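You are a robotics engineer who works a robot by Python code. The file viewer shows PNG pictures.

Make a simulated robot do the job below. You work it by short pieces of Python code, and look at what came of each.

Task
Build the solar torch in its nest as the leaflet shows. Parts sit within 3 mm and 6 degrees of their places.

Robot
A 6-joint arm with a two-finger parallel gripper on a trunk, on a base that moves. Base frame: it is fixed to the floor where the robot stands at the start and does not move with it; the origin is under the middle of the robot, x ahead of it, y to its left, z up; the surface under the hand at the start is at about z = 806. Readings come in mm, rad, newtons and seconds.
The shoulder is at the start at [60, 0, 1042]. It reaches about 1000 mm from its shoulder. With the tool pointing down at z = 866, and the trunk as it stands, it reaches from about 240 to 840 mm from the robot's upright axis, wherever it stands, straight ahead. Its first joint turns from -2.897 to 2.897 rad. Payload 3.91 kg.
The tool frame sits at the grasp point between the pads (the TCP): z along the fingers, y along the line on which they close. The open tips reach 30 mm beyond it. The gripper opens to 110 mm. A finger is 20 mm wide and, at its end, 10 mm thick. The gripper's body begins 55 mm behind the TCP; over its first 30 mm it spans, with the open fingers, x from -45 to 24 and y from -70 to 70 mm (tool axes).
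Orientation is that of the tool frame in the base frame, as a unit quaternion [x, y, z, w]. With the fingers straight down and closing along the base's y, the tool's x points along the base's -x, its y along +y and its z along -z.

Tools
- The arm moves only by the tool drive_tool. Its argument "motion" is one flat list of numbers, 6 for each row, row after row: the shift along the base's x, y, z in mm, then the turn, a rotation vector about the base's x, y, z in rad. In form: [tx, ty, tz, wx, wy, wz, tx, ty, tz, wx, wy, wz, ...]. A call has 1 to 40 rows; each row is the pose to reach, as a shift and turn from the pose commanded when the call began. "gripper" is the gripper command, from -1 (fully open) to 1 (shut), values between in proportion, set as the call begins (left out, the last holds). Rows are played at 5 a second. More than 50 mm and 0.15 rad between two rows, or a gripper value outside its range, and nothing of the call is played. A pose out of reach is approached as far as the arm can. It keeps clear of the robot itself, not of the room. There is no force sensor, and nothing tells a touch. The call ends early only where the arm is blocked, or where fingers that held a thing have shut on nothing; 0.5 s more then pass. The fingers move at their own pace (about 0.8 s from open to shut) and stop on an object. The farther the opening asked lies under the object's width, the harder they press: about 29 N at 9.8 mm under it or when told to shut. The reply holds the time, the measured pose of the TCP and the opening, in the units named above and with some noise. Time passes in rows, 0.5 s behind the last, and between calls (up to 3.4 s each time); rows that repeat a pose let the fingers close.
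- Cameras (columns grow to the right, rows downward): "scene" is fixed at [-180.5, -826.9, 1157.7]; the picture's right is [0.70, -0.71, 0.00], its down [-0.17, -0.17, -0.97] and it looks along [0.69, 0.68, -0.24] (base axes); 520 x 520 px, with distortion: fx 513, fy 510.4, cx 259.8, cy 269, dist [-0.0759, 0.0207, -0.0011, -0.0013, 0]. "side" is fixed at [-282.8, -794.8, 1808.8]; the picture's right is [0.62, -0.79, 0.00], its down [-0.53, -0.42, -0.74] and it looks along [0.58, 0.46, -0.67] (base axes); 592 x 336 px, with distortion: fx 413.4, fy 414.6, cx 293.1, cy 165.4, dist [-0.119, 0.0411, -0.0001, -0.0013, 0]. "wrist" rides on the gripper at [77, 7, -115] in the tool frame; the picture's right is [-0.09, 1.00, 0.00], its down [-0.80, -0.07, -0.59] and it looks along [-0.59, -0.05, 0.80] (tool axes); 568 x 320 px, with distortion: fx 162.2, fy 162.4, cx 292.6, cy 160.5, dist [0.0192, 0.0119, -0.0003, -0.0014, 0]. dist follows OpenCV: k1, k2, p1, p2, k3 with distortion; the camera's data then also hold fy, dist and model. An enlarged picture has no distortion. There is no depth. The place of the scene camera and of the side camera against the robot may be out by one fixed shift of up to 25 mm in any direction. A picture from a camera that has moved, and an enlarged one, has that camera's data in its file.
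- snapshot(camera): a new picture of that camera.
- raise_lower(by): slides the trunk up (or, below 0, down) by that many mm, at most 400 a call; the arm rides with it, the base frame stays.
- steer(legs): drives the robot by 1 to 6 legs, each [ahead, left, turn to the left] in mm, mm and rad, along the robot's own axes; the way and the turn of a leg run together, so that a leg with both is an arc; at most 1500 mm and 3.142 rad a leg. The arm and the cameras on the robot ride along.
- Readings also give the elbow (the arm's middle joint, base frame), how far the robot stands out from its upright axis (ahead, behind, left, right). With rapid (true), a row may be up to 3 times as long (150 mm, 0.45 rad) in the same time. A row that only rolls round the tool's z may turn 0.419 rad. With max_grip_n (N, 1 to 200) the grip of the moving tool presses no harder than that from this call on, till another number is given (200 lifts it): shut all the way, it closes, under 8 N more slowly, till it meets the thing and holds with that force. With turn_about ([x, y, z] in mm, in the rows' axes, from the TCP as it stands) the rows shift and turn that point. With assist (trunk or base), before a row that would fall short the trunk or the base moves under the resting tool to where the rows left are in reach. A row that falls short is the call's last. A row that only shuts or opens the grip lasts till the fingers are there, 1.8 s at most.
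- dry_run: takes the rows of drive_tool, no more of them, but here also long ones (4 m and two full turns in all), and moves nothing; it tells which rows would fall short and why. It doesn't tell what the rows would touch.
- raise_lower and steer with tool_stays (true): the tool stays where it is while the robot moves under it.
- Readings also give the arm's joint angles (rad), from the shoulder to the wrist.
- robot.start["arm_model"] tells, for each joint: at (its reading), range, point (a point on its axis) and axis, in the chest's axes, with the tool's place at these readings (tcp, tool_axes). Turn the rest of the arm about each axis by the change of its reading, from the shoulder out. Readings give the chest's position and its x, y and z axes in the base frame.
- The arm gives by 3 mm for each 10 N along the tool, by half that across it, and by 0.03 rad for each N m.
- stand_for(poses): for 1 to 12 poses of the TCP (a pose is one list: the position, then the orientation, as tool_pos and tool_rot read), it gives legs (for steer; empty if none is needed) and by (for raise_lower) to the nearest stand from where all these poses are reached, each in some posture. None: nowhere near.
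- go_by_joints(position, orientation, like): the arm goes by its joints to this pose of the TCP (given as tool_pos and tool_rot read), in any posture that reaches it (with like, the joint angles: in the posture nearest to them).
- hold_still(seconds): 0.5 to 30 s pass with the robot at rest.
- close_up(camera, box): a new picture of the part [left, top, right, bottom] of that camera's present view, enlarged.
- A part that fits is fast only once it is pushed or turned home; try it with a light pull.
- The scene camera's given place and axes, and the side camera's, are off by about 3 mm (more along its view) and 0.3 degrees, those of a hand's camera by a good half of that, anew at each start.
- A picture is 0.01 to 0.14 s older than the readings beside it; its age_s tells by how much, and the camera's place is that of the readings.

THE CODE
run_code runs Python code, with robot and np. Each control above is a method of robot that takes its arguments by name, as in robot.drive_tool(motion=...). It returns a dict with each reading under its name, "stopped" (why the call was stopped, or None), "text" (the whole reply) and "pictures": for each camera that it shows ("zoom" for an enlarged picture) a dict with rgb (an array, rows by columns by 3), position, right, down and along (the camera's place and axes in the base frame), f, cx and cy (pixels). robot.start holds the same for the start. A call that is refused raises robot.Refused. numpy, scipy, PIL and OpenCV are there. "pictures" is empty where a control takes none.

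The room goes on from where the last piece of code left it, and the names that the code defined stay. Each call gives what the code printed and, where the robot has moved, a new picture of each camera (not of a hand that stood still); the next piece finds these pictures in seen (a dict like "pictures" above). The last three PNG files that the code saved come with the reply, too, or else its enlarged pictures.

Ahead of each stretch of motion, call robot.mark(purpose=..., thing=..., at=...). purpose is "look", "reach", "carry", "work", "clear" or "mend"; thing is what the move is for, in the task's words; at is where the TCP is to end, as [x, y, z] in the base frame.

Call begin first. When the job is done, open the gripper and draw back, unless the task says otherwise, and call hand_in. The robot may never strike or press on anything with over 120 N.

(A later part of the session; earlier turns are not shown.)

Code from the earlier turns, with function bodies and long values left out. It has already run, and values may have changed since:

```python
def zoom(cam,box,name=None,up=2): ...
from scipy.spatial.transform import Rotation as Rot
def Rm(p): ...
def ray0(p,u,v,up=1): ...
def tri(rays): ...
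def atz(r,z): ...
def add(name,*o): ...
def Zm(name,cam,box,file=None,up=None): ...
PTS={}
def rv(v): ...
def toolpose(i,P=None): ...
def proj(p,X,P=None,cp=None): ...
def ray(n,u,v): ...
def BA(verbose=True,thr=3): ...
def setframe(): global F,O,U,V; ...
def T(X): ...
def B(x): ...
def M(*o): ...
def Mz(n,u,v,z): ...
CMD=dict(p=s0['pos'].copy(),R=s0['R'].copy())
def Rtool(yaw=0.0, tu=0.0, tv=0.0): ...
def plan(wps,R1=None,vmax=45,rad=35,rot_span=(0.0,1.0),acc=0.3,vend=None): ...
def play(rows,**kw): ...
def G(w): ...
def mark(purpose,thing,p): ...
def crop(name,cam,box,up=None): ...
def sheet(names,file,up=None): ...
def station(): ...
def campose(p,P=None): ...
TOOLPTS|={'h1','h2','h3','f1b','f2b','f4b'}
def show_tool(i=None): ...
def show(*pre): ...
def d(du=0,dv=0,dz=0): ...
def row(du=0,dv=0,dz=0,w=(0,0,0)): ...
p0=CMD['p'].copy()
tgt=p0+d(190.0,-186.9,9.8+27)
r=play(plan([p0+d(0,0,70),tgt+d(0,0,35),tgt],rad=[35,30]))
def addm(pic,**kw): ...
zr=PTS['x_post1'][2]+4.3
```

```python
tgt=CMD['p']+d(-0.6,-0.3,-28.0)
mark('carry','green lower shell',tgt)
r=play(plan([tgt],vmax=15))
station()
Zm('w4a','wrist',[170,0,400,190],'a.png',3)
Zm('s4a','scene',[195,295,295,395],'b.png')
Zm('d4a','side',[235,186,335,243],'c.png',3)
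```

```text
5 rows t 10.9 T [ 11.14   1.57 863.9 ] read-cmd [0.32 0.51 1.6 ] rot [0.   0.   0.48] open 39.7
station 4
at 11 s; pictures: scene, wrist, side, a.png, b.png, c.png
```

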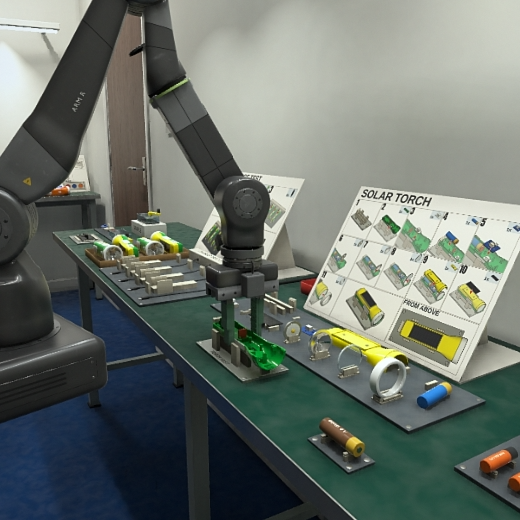

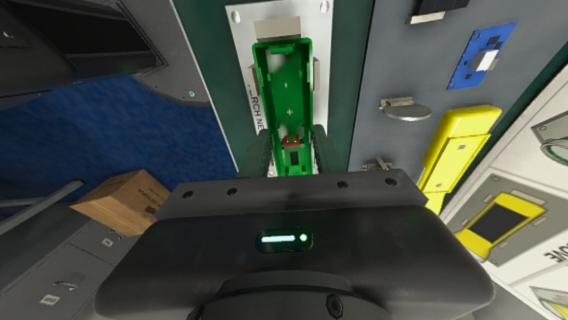

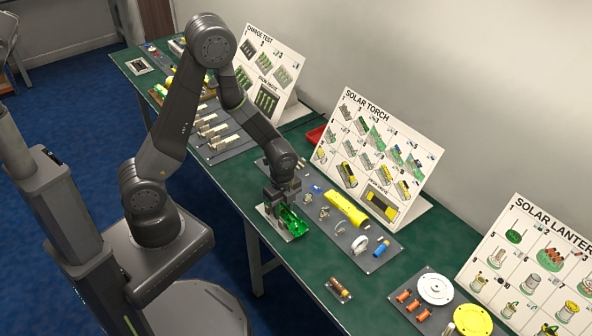

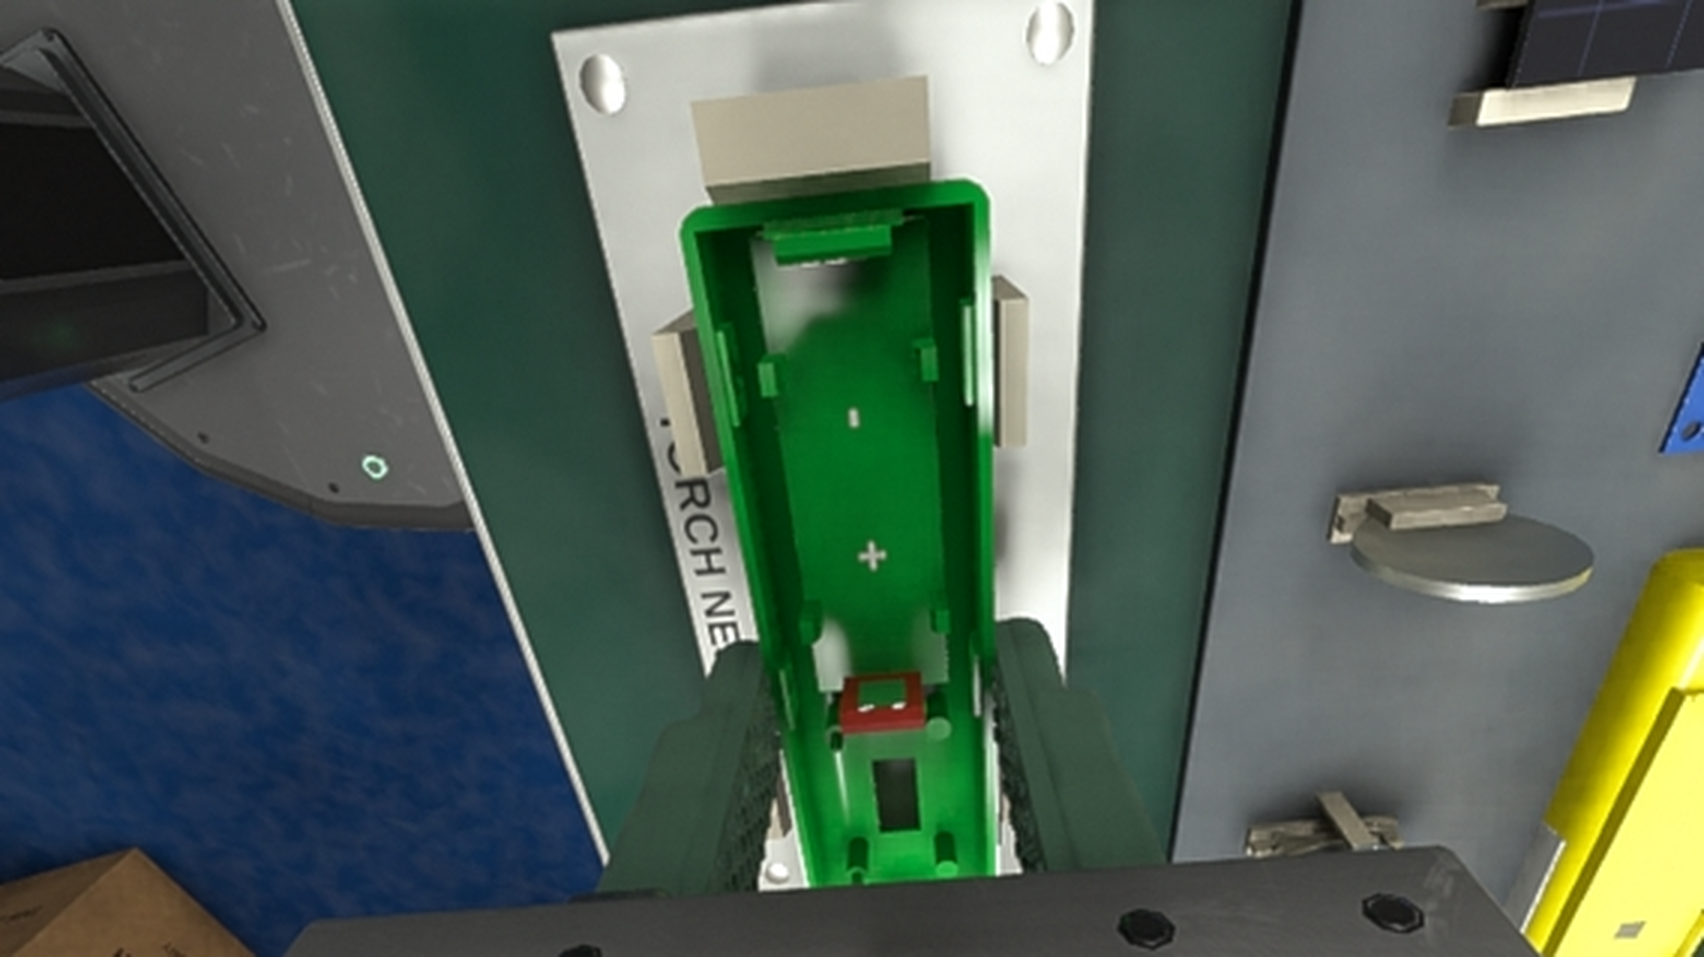

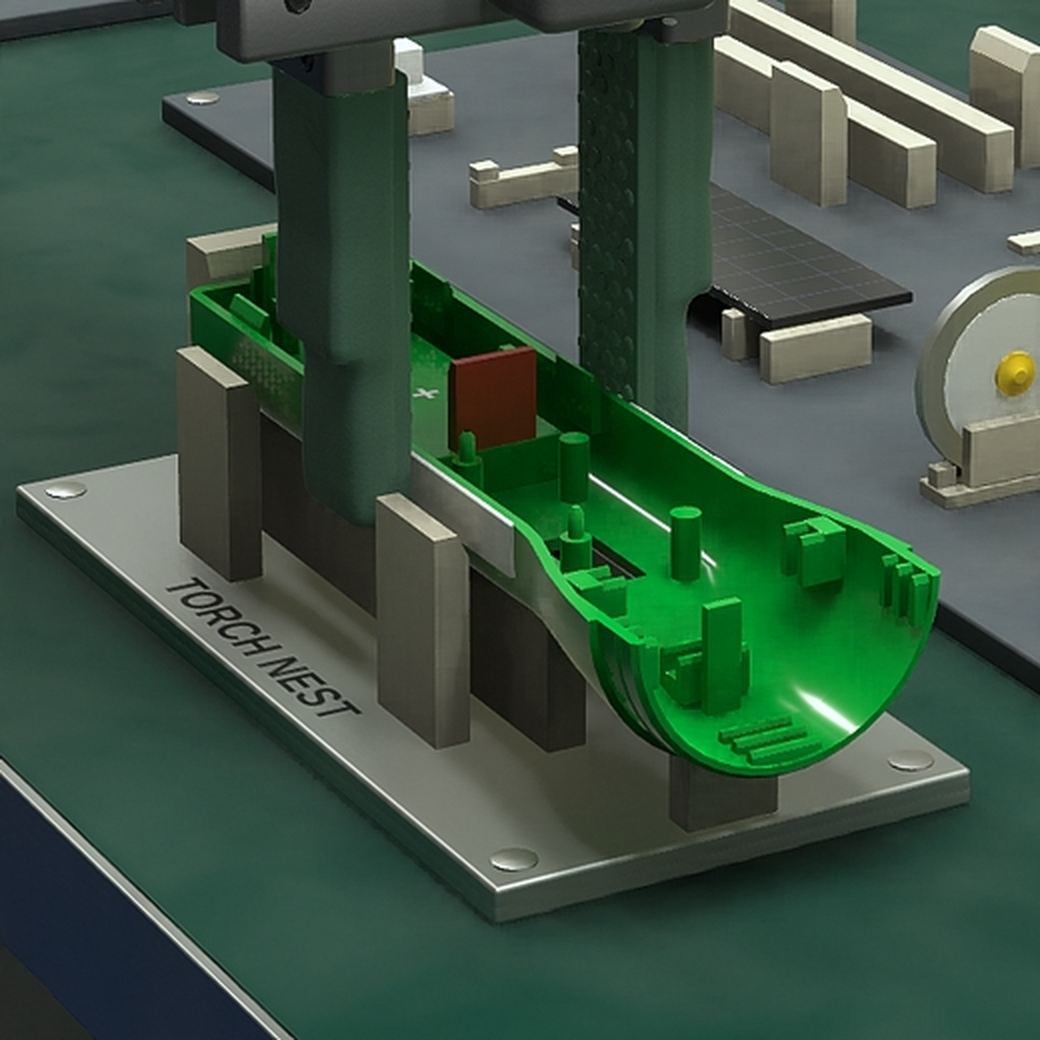

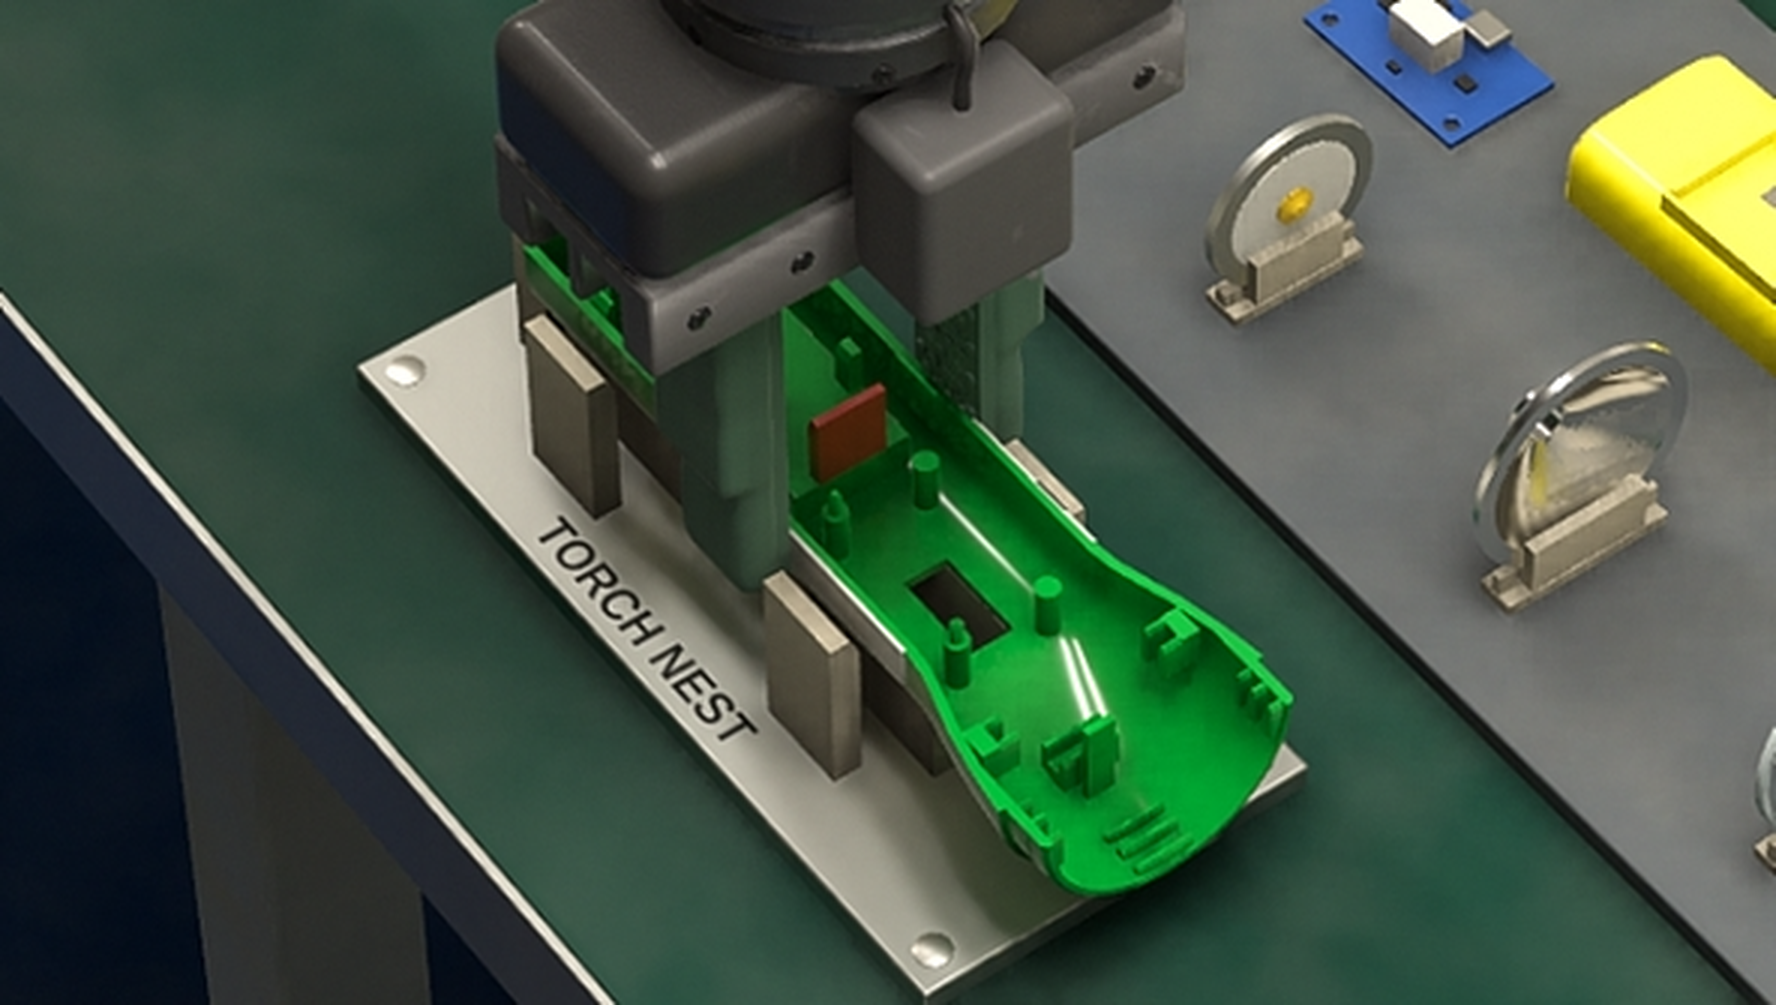

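```python
addm('w4a',A=(603,84),D=(1050,33),es1=(690,102),es2=(927,75),es3=(930,163),es4=(706,187),p1a=(652,336),p1b=(684,476),p3a=(1028,297),p3b=(1026,445),pan4=(1505,88),pcb4=(1661,454),pcbh2=(1690,430),ypad2=(1629,929))
addm('d4a',h1=(699,318),h2=(802,262),h3=(1144,77))
print(M(('s4a',574,438),('d4a',925,459)),M(('s4a',685,512),('d4a',1047,584)))
Zm('lf5','scene',[462,232,512,282],'a.png')
Zm('lf3','scene',[392,212,437,257],'b.png')
Zm('d_sw','side',[245,140,305,174],'c.png',2)
```

```text
(array([ 17.77,  11.38, 841.05]), [0.04, 0.04]) (array([ 53.64,  11.4 , 841.12]), [0.08, 0.08])
at 11 s; pictures: a.png, b.png, c.png
```

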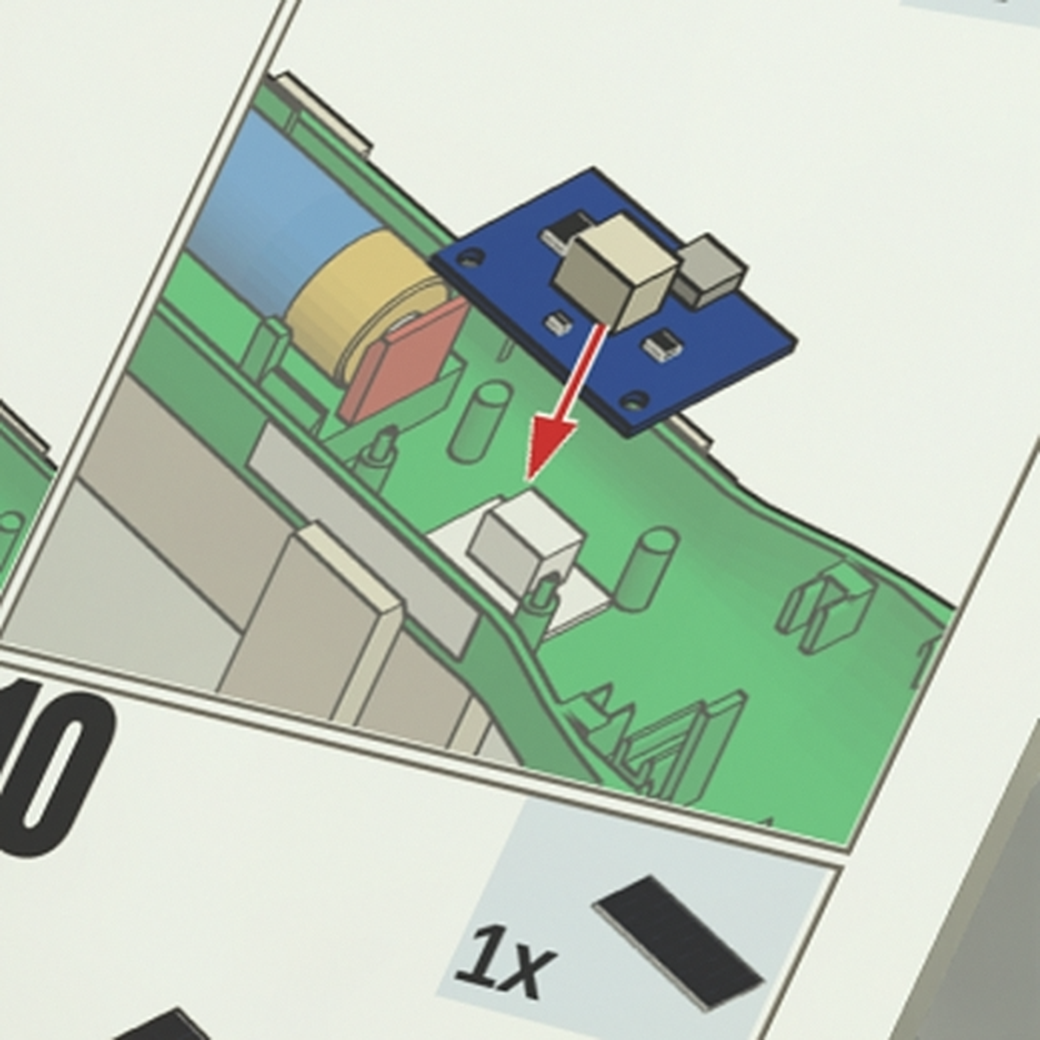

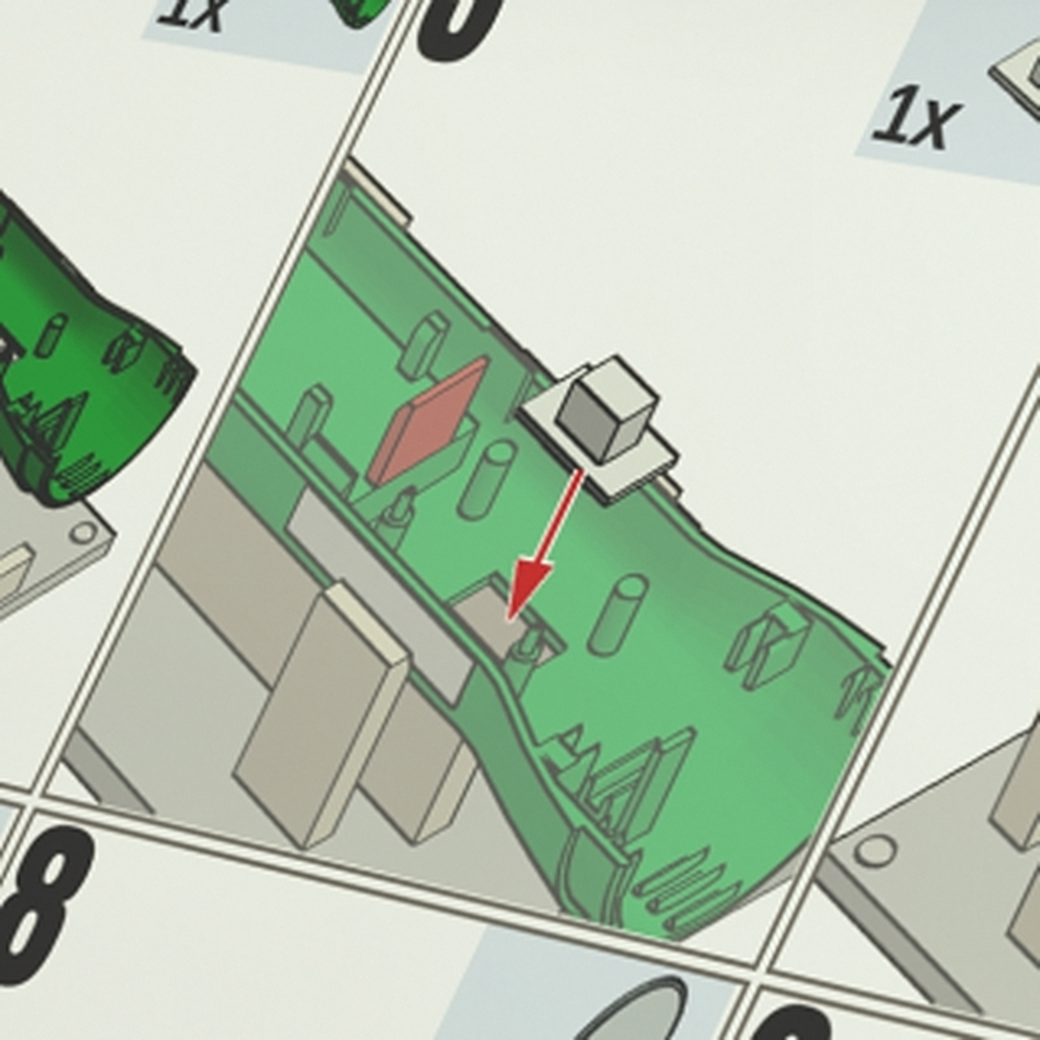

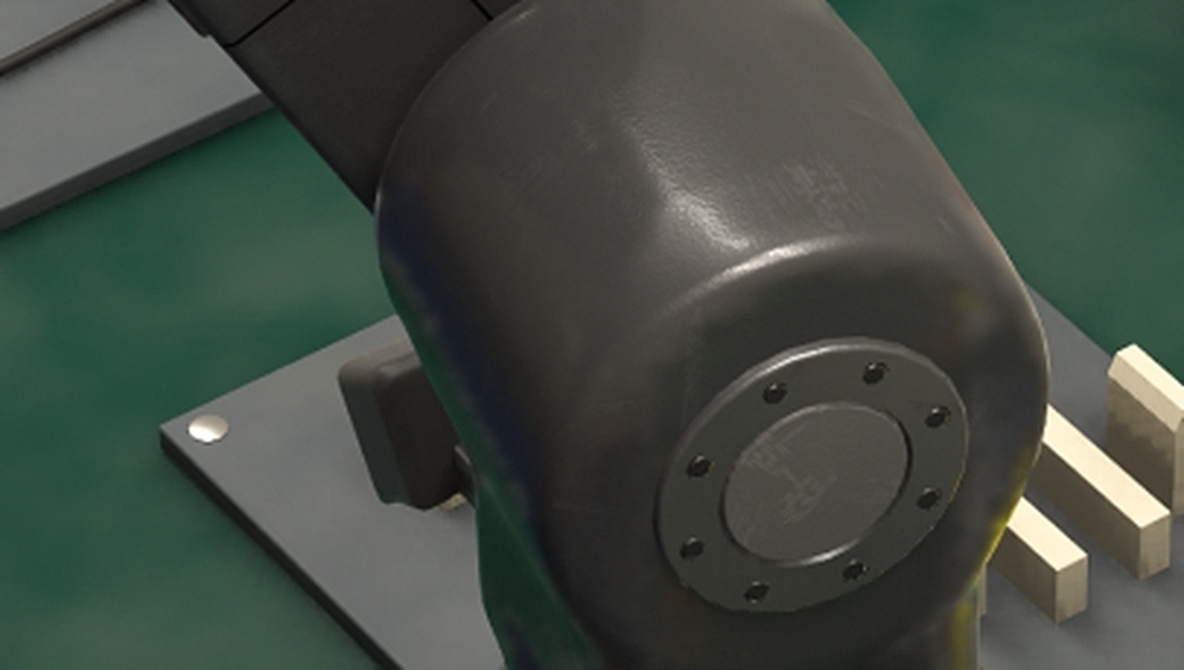

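```python
for k in ['x_plus','x_post1','x_post2']: pass
add('y_plus',('w4a',872,555),('s4a',426,393)); add('y_post1',('w4a',938,727),('s4a',574,438),('d4a',925,459)); add('y_post2',('w4a',947,867),('s4a',685,512),('d4a',1047,584))
for i in range(2): BA(False)
BA(); show('A','B','C','D','y_','sw'); show_tool()
print('plate',M(('s_shell',34,420),('d_shell',338,360)),M(('s_shell',158,445),('d_shell',460,395)),M(('s_shell',97,456),('d_shell',410,421)))
```

```text
big sh_h2 d_shell [-3.05  0.96]
  big pan4 s_shell [-0.99  3.15]
rms px 0.695245328508873
{'S': array([-9.35,  2.91, -0.23]), 's': array([-2.06, -1.15,  0.94, -5.56, -0.26,  3.98]), 'd': array([ 1.59,  1.29, -0.95,  1.05, -0.07,  0.18]), 'w': array([-0.38,  0.57, -0.96, -1.47, -3.23, -0.02])}
{0: array([ 0.37,  0.4 , -0.48, -0.12,  0.81, -0.52]), 1: array([ 0.02,  0.11,  0.3 , -0.1 , -0.08,  1.05]), 2: array([-0.46, -0.2 , -0.05, -1.46, -0.  ,  1.19]), 3: array([ 0.04, -1.32,  0.15, -1.11,  1.  , -1.47]), 4: array([ 0.03,  0.69,  0.06,  0.4 , -0.42, -0.16])}
A [-82.5  -34.95 805.59]; B [ 83.38 -34.8  805.56]; C [ 83.38  35.01 805.55]; D [-82.51  34.98 805.57]; sw1 [-245.01  106.43  822.93]; sw2 [-245.01  113.22  822.91]; sw3 [-233.24  113.5   822.7 ]; sw4 [-232.9   106.24  822.67]; y_plus [-15.45   1.75 839.25]; y_post1 [ 18.49  11.24 841.24]; y_post2 [ 54.24  11.37 841.19]; 

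tool [ 10.46   1.41 863.96] minus cmd [-0.35  0.36  1.66] rot vs bench mrad [0.3  0.49 1.26]
plate (array([-250.73,  102.78,  815.09]), [0.22, 0.22]) (array([-227.65,  117.44,  814.23]), [0.35, 0.35]) (array([-227.23,  104.52,  814.25]), [0.07, 0.07])
at 11 s; pictures: none, as the robot has not moved
```

```python
def chain(pre,wps,R1=None,**kw):
    # pre: rows from the present commanded pose; then a planned path from the last of them
    keep=dict(CMD); last=np.array(pre[-1],float)
    CMD['p']=keep['p']+last[:3]; CMD['R']=rv(last[3:])@keep['R']
    try: rows=plan(wps,R1,**kw)
    finally: CMD.update(keep)
    rows[:,:3]+=last[:3]
    rows[:,3:]=(Rot.from_rotvec(rows[:,3:])*Rot.from_rotvec(last[3:])).as_rotvec()
    return np.vstack([pre,rows])
tgt=B([-243.0,110.3,868])
mark('reach','white switch',B([-243,110,846]))
p0=CMD['p']+d(0,-1.3,1)
r=play(chain([row(0,-1.3,1)]*3,[p0+d(0,0,55),tgt+d(0,0,40),tgt],rad=[25,30]),gripper=G(52))
station()
Zm('w5a','wrist',[190,60,410,185],'a.png',3)
Zm('s5a','scene',[190,225,285,320],'b.png')
Zm('d5a','side',[220,115,320,172],'c.png',2)
```

```text
14 rows t 14.2 T [-242.17  110.    869.8 ] read-cmd [ 0.83 -0.3   1.8 ] rot [-2.43 -3.17  0.48] open 51.3
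station 5
at 14 s; pictures: scene, wrist, side, a.png, b.png, c.png
```

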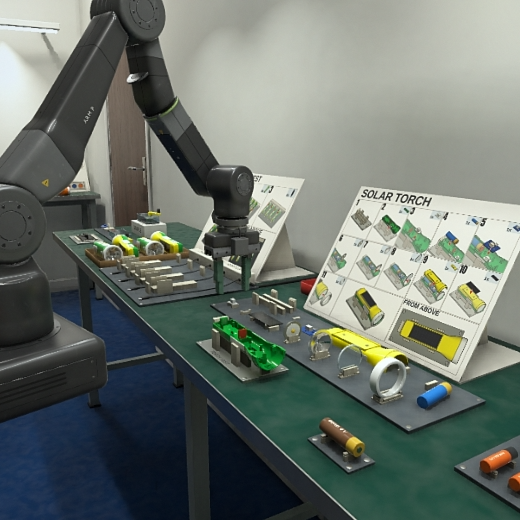

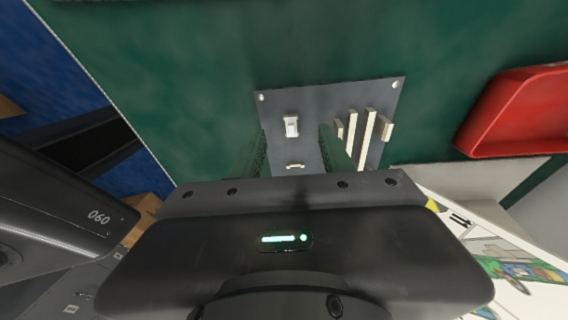

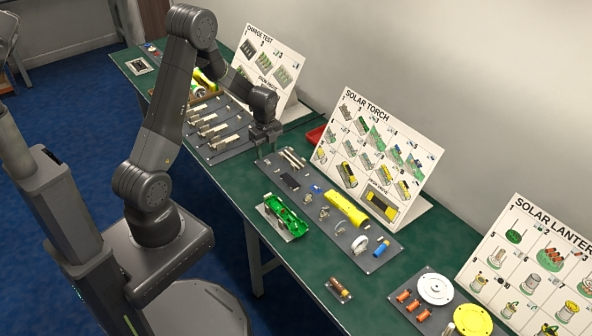

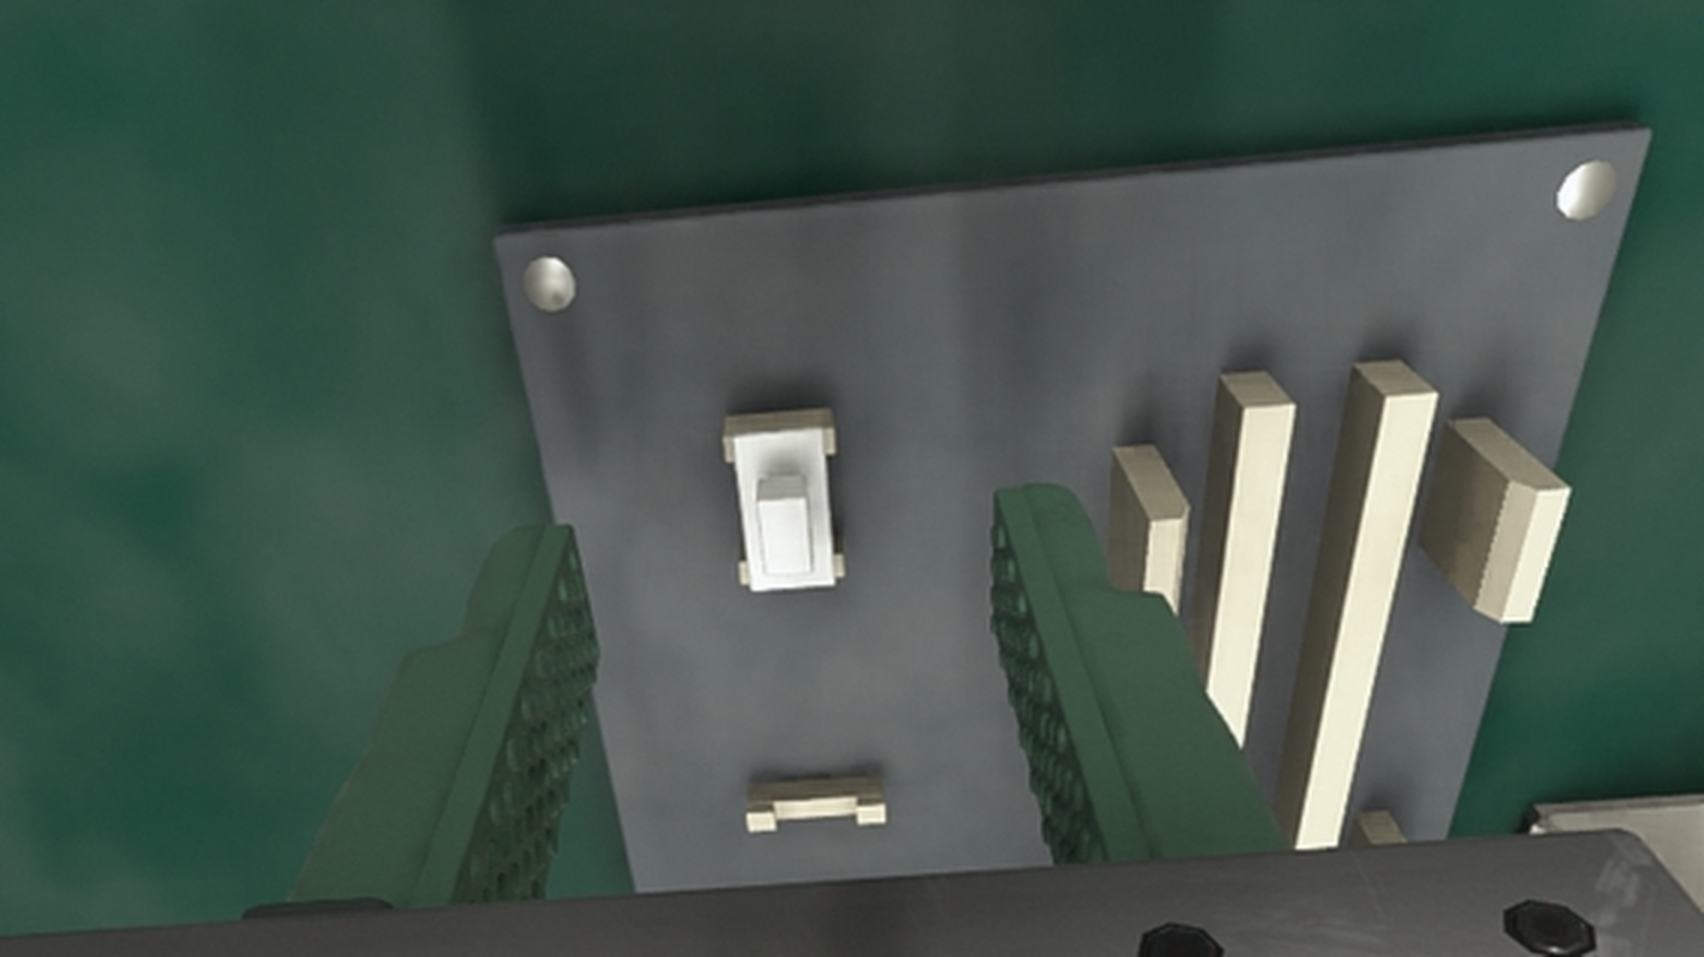

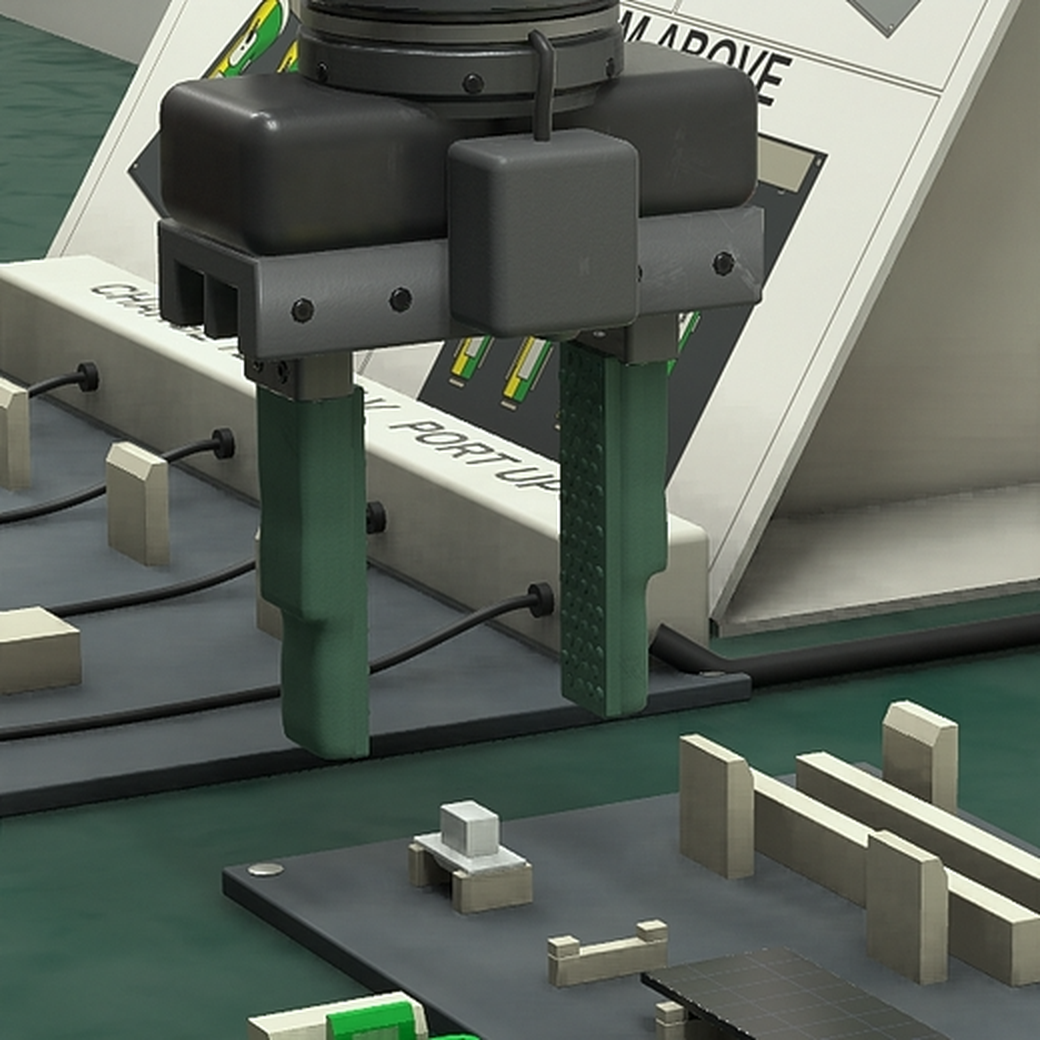

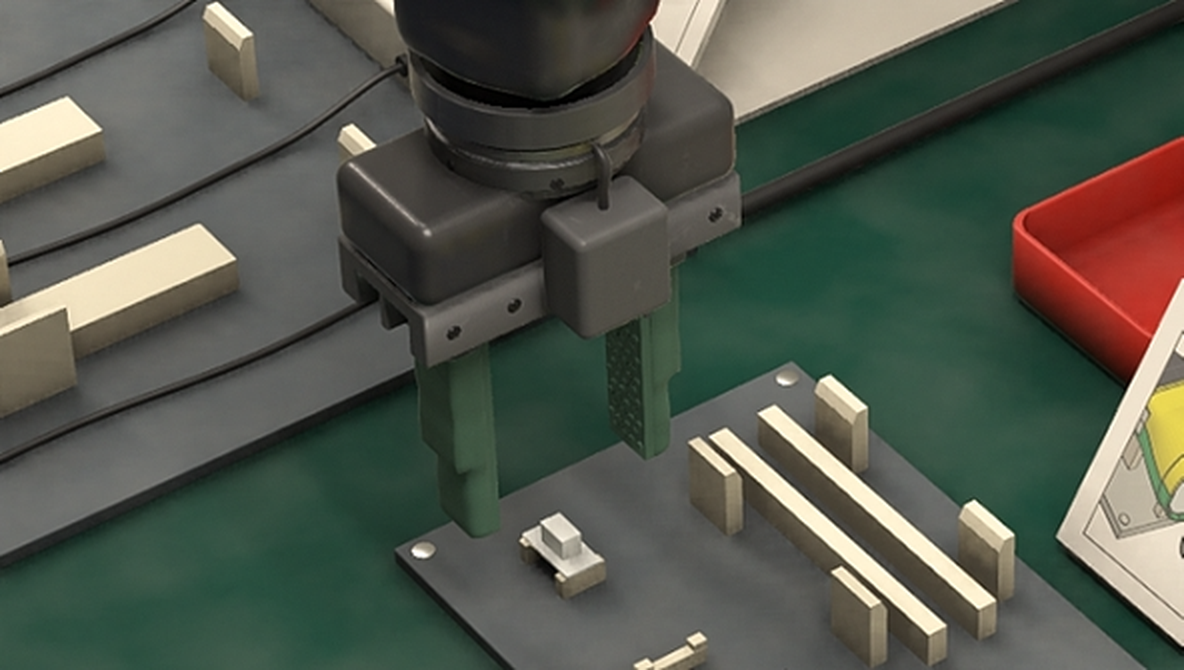

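```python
addm('w5a',T1=(550,284),T2=(1586,189),sw1=(758,501),sw2=(806,498),sw3=(812,572),sw4=(764,575),ho1=(1151,520))
addm('s5a',h1=(302,310),h2=(400,299),h3=(723,263)); addm('d5a',h1=(454,332),h2=(514,306),h3=(716,214),T1=(423,550),T2=(787,378))
BA(False); BA(); show('sw'); show_tool()
print('plate',M(('w5a',751,591),('s5a',467,871)),M(('w5a',835,585),('s5a',526,861)),Mz('w5a',733,435,814.6),Mz('w5a',822,429,814.6))
Zm('s5n','scene',[205,305,292,392],'a.png',3)
Zm('d5n','side',[235,188,335,245],'b.png',3)
```

```text
big sh_h2 d_shell [-3.1   0.97]
  big pan4 s_shell [-0.99  3.14]
rms px 0.69041542300036
{'S': array([-9.27,  2.81, -0.4 ]), 's': array([-2.02, -1.12,  0.97, -5.5 , -0.32,  4.24]), 'd': array([ 1.56,  1.26, -0.99,  1.11, -0.15,  0.43]), 'w': array([-0.35,  0.55, -0.94, -1.54, -3.19, -0.26])}
{0: array([ 0.22,  0.42, -0.52, -0.13,  0.75, -0.49]), 1: array([-0.13,  0.19,  0.26, -0.42, -0.11,  1.14]), 2: array([-0.62, -0.13, -0.08, -1.86, -0.09,  1.52]), 3: array([-0.06, -1.29,  0.1 , -1.28,  0.92, -1.52]), 4: array([-0.06,  0.72,  0.01,  0.22, -0.52, -0.23]), 5: array([ 0.68, -0.19,  0.19,  1.12,  0.36,  0.07])}
sw1 [-245.01  106.33  822.96]; sw2 [-244.95  113.1   822.98]; sw3 [-233.18  113.23  822.72]; sw4 [-232.99  106.09  822.58]; 

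tool [-242.16  110.71  869.99] minus cmd [0.84 0.41 1.99] rot vs bench mrad [-3.07 -2.18  1.49]
plate (array([-226.51,  103.01,  814.65]), [0.21, 0.21]) (array([-226.42,  116.07,  814.69]), [0.1, 0.1]) [-251.49  103.33  814.6 ] [-251.29  115.99  814.6 ]
at 14 s; pictures: a.png, b.png
```

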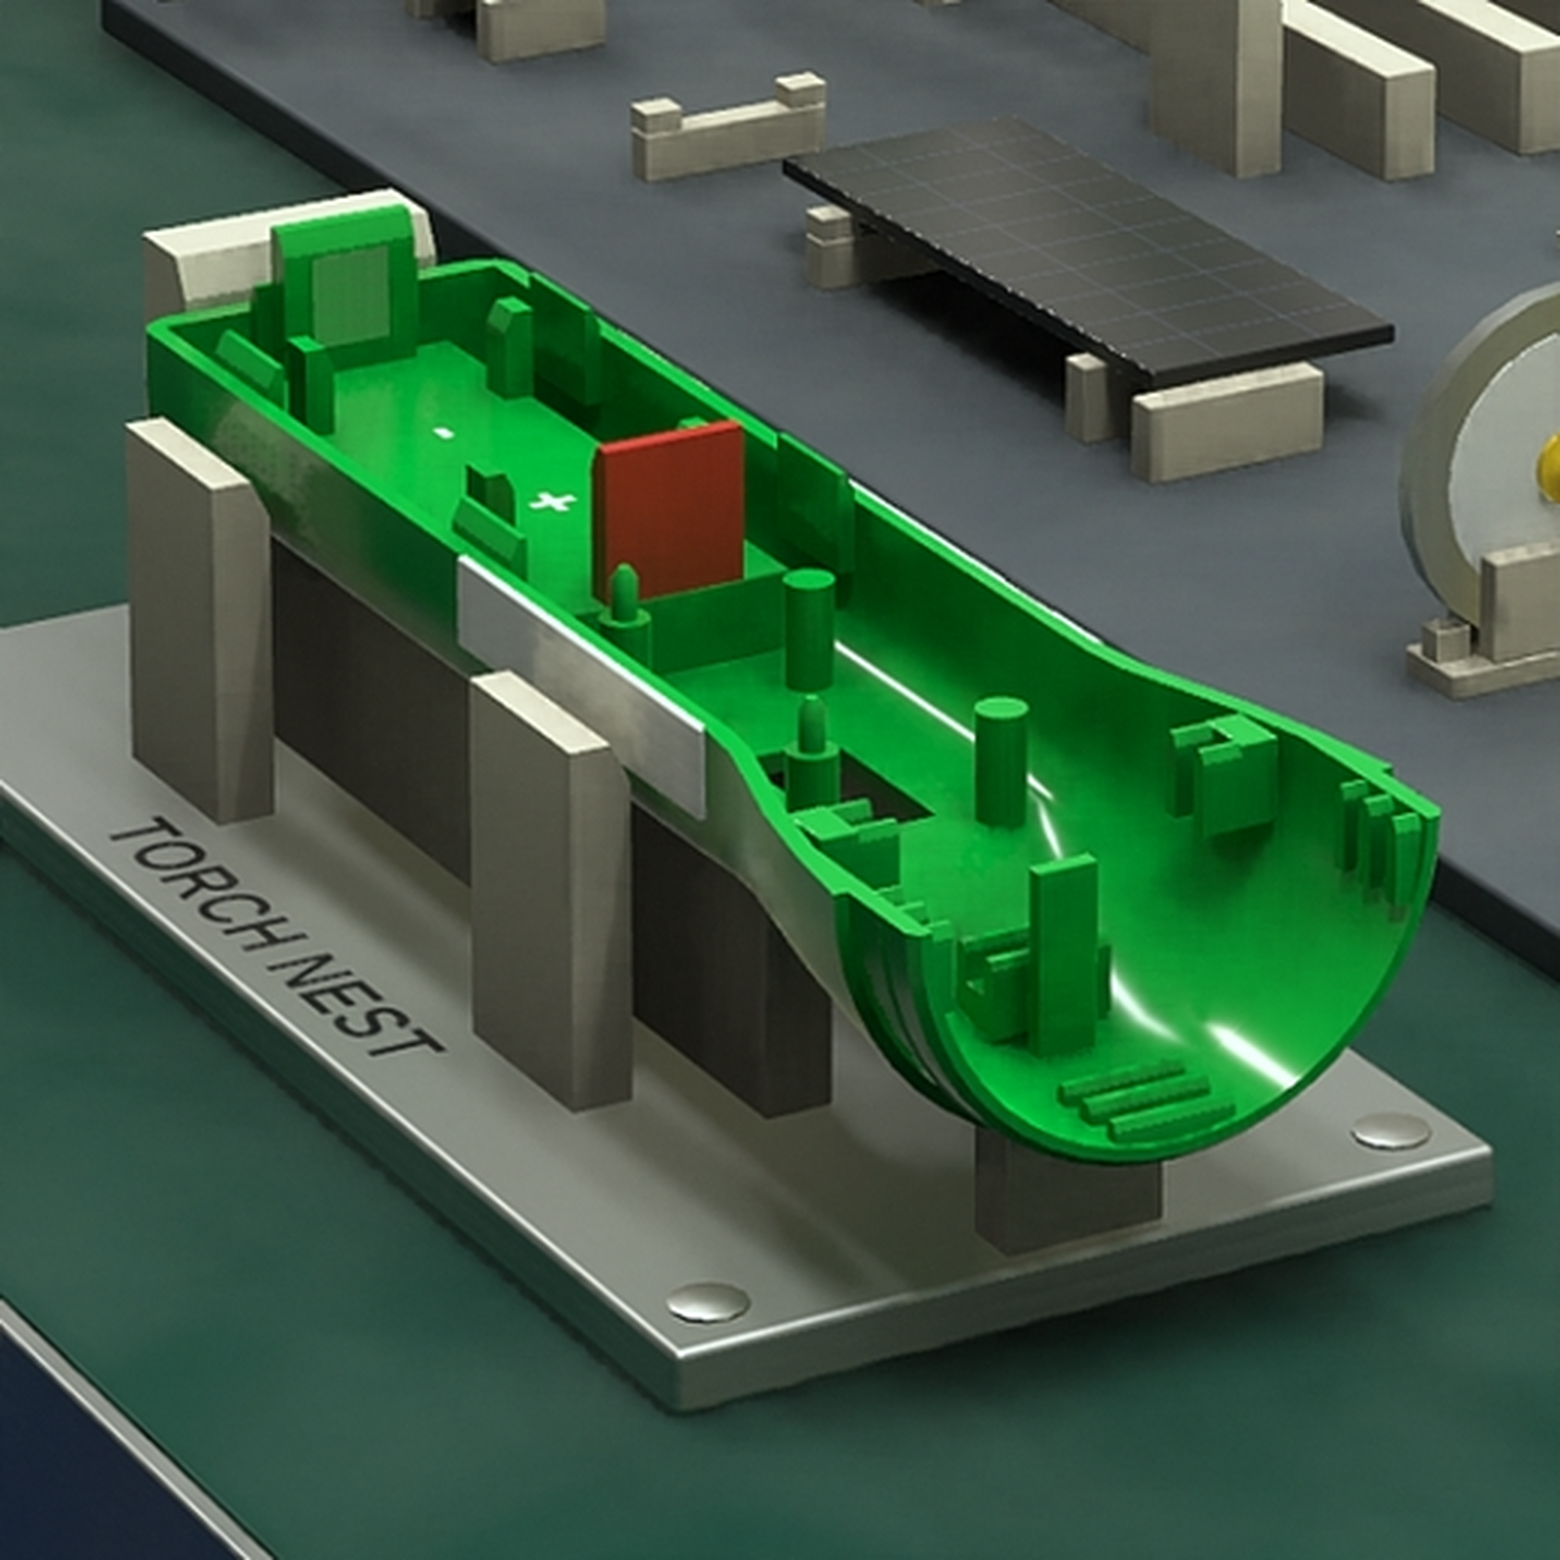

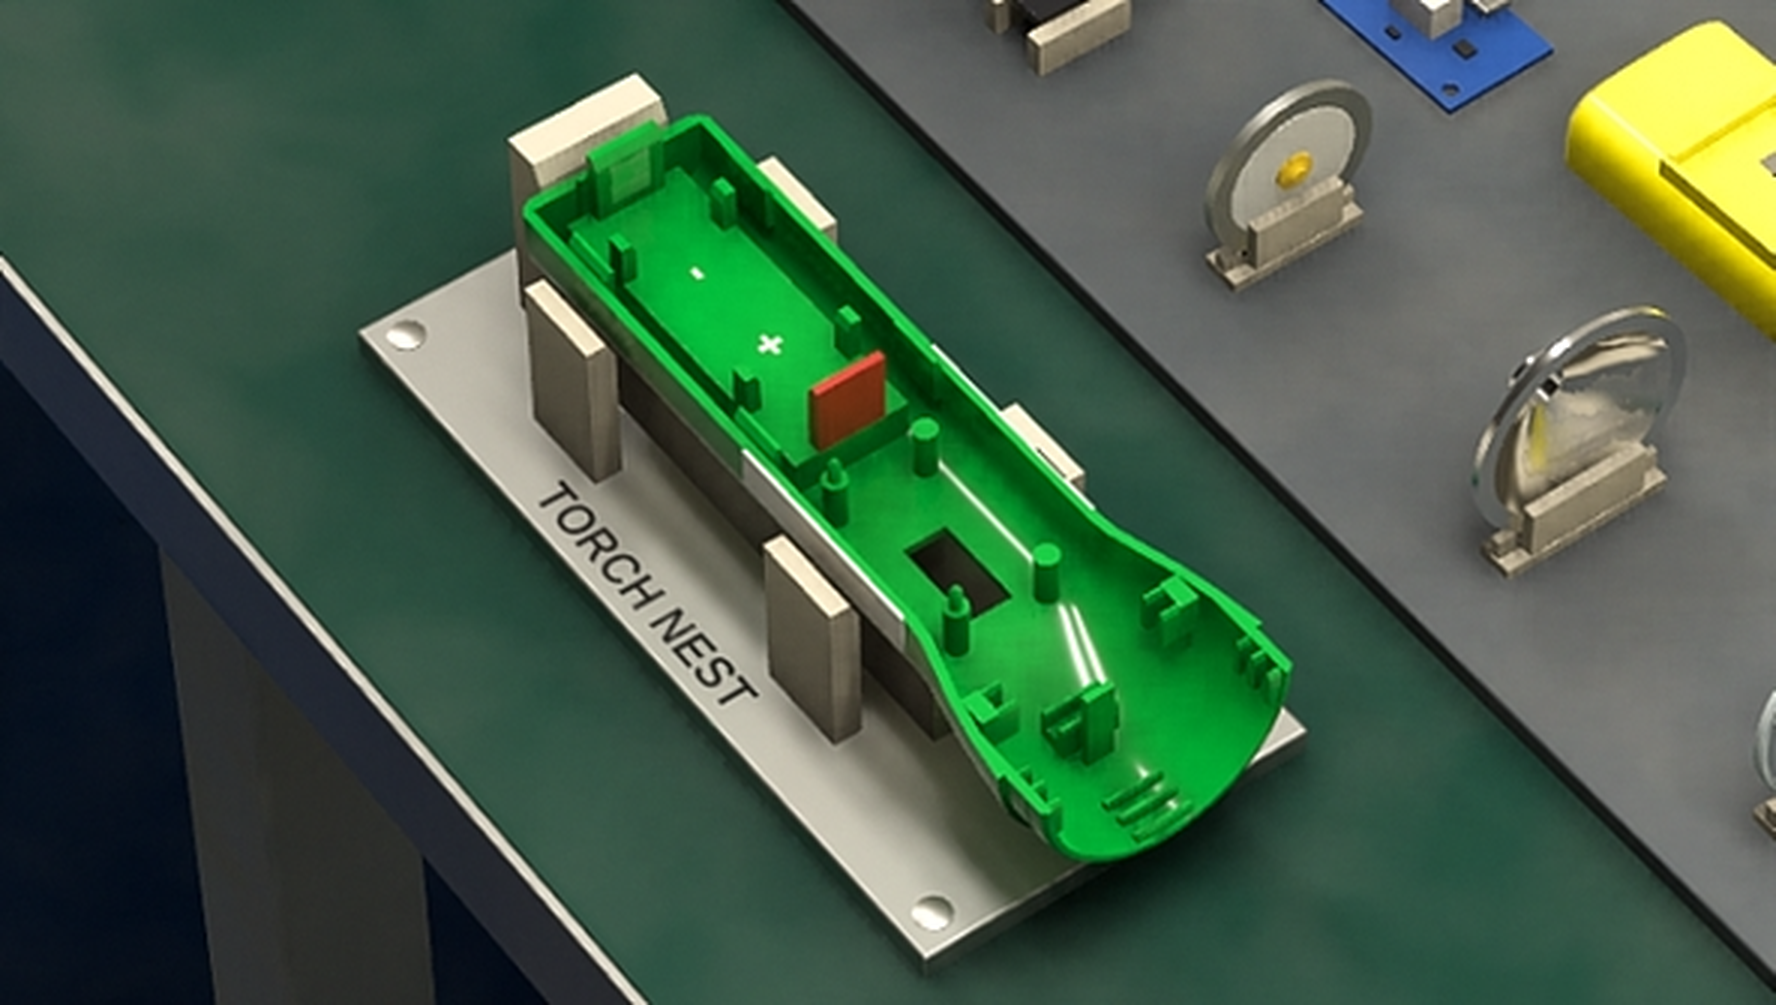

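```python
tgt=CMD['p']+d(-0.8,-1.1,-22.7)
mark('reach','white switch',tgt)
r=play(plan([tgt],vmax=20),gripper=G(17))
station()
Zm('w6a','wrist',[240,75,420,175],'a.png',2)
Zm('s6a','scene',[195,235,282,322],'b.png')
```

```text
4 rows t 15.2 T [-245.78  109.55  845.8 ] read-cmd [-1.98  0.35  0.5 ] rot [-2.43 -3.17  0.48] open 16.6
station 6
at 15 s; pictures: scene, wrist, side, a.png, b.png
```

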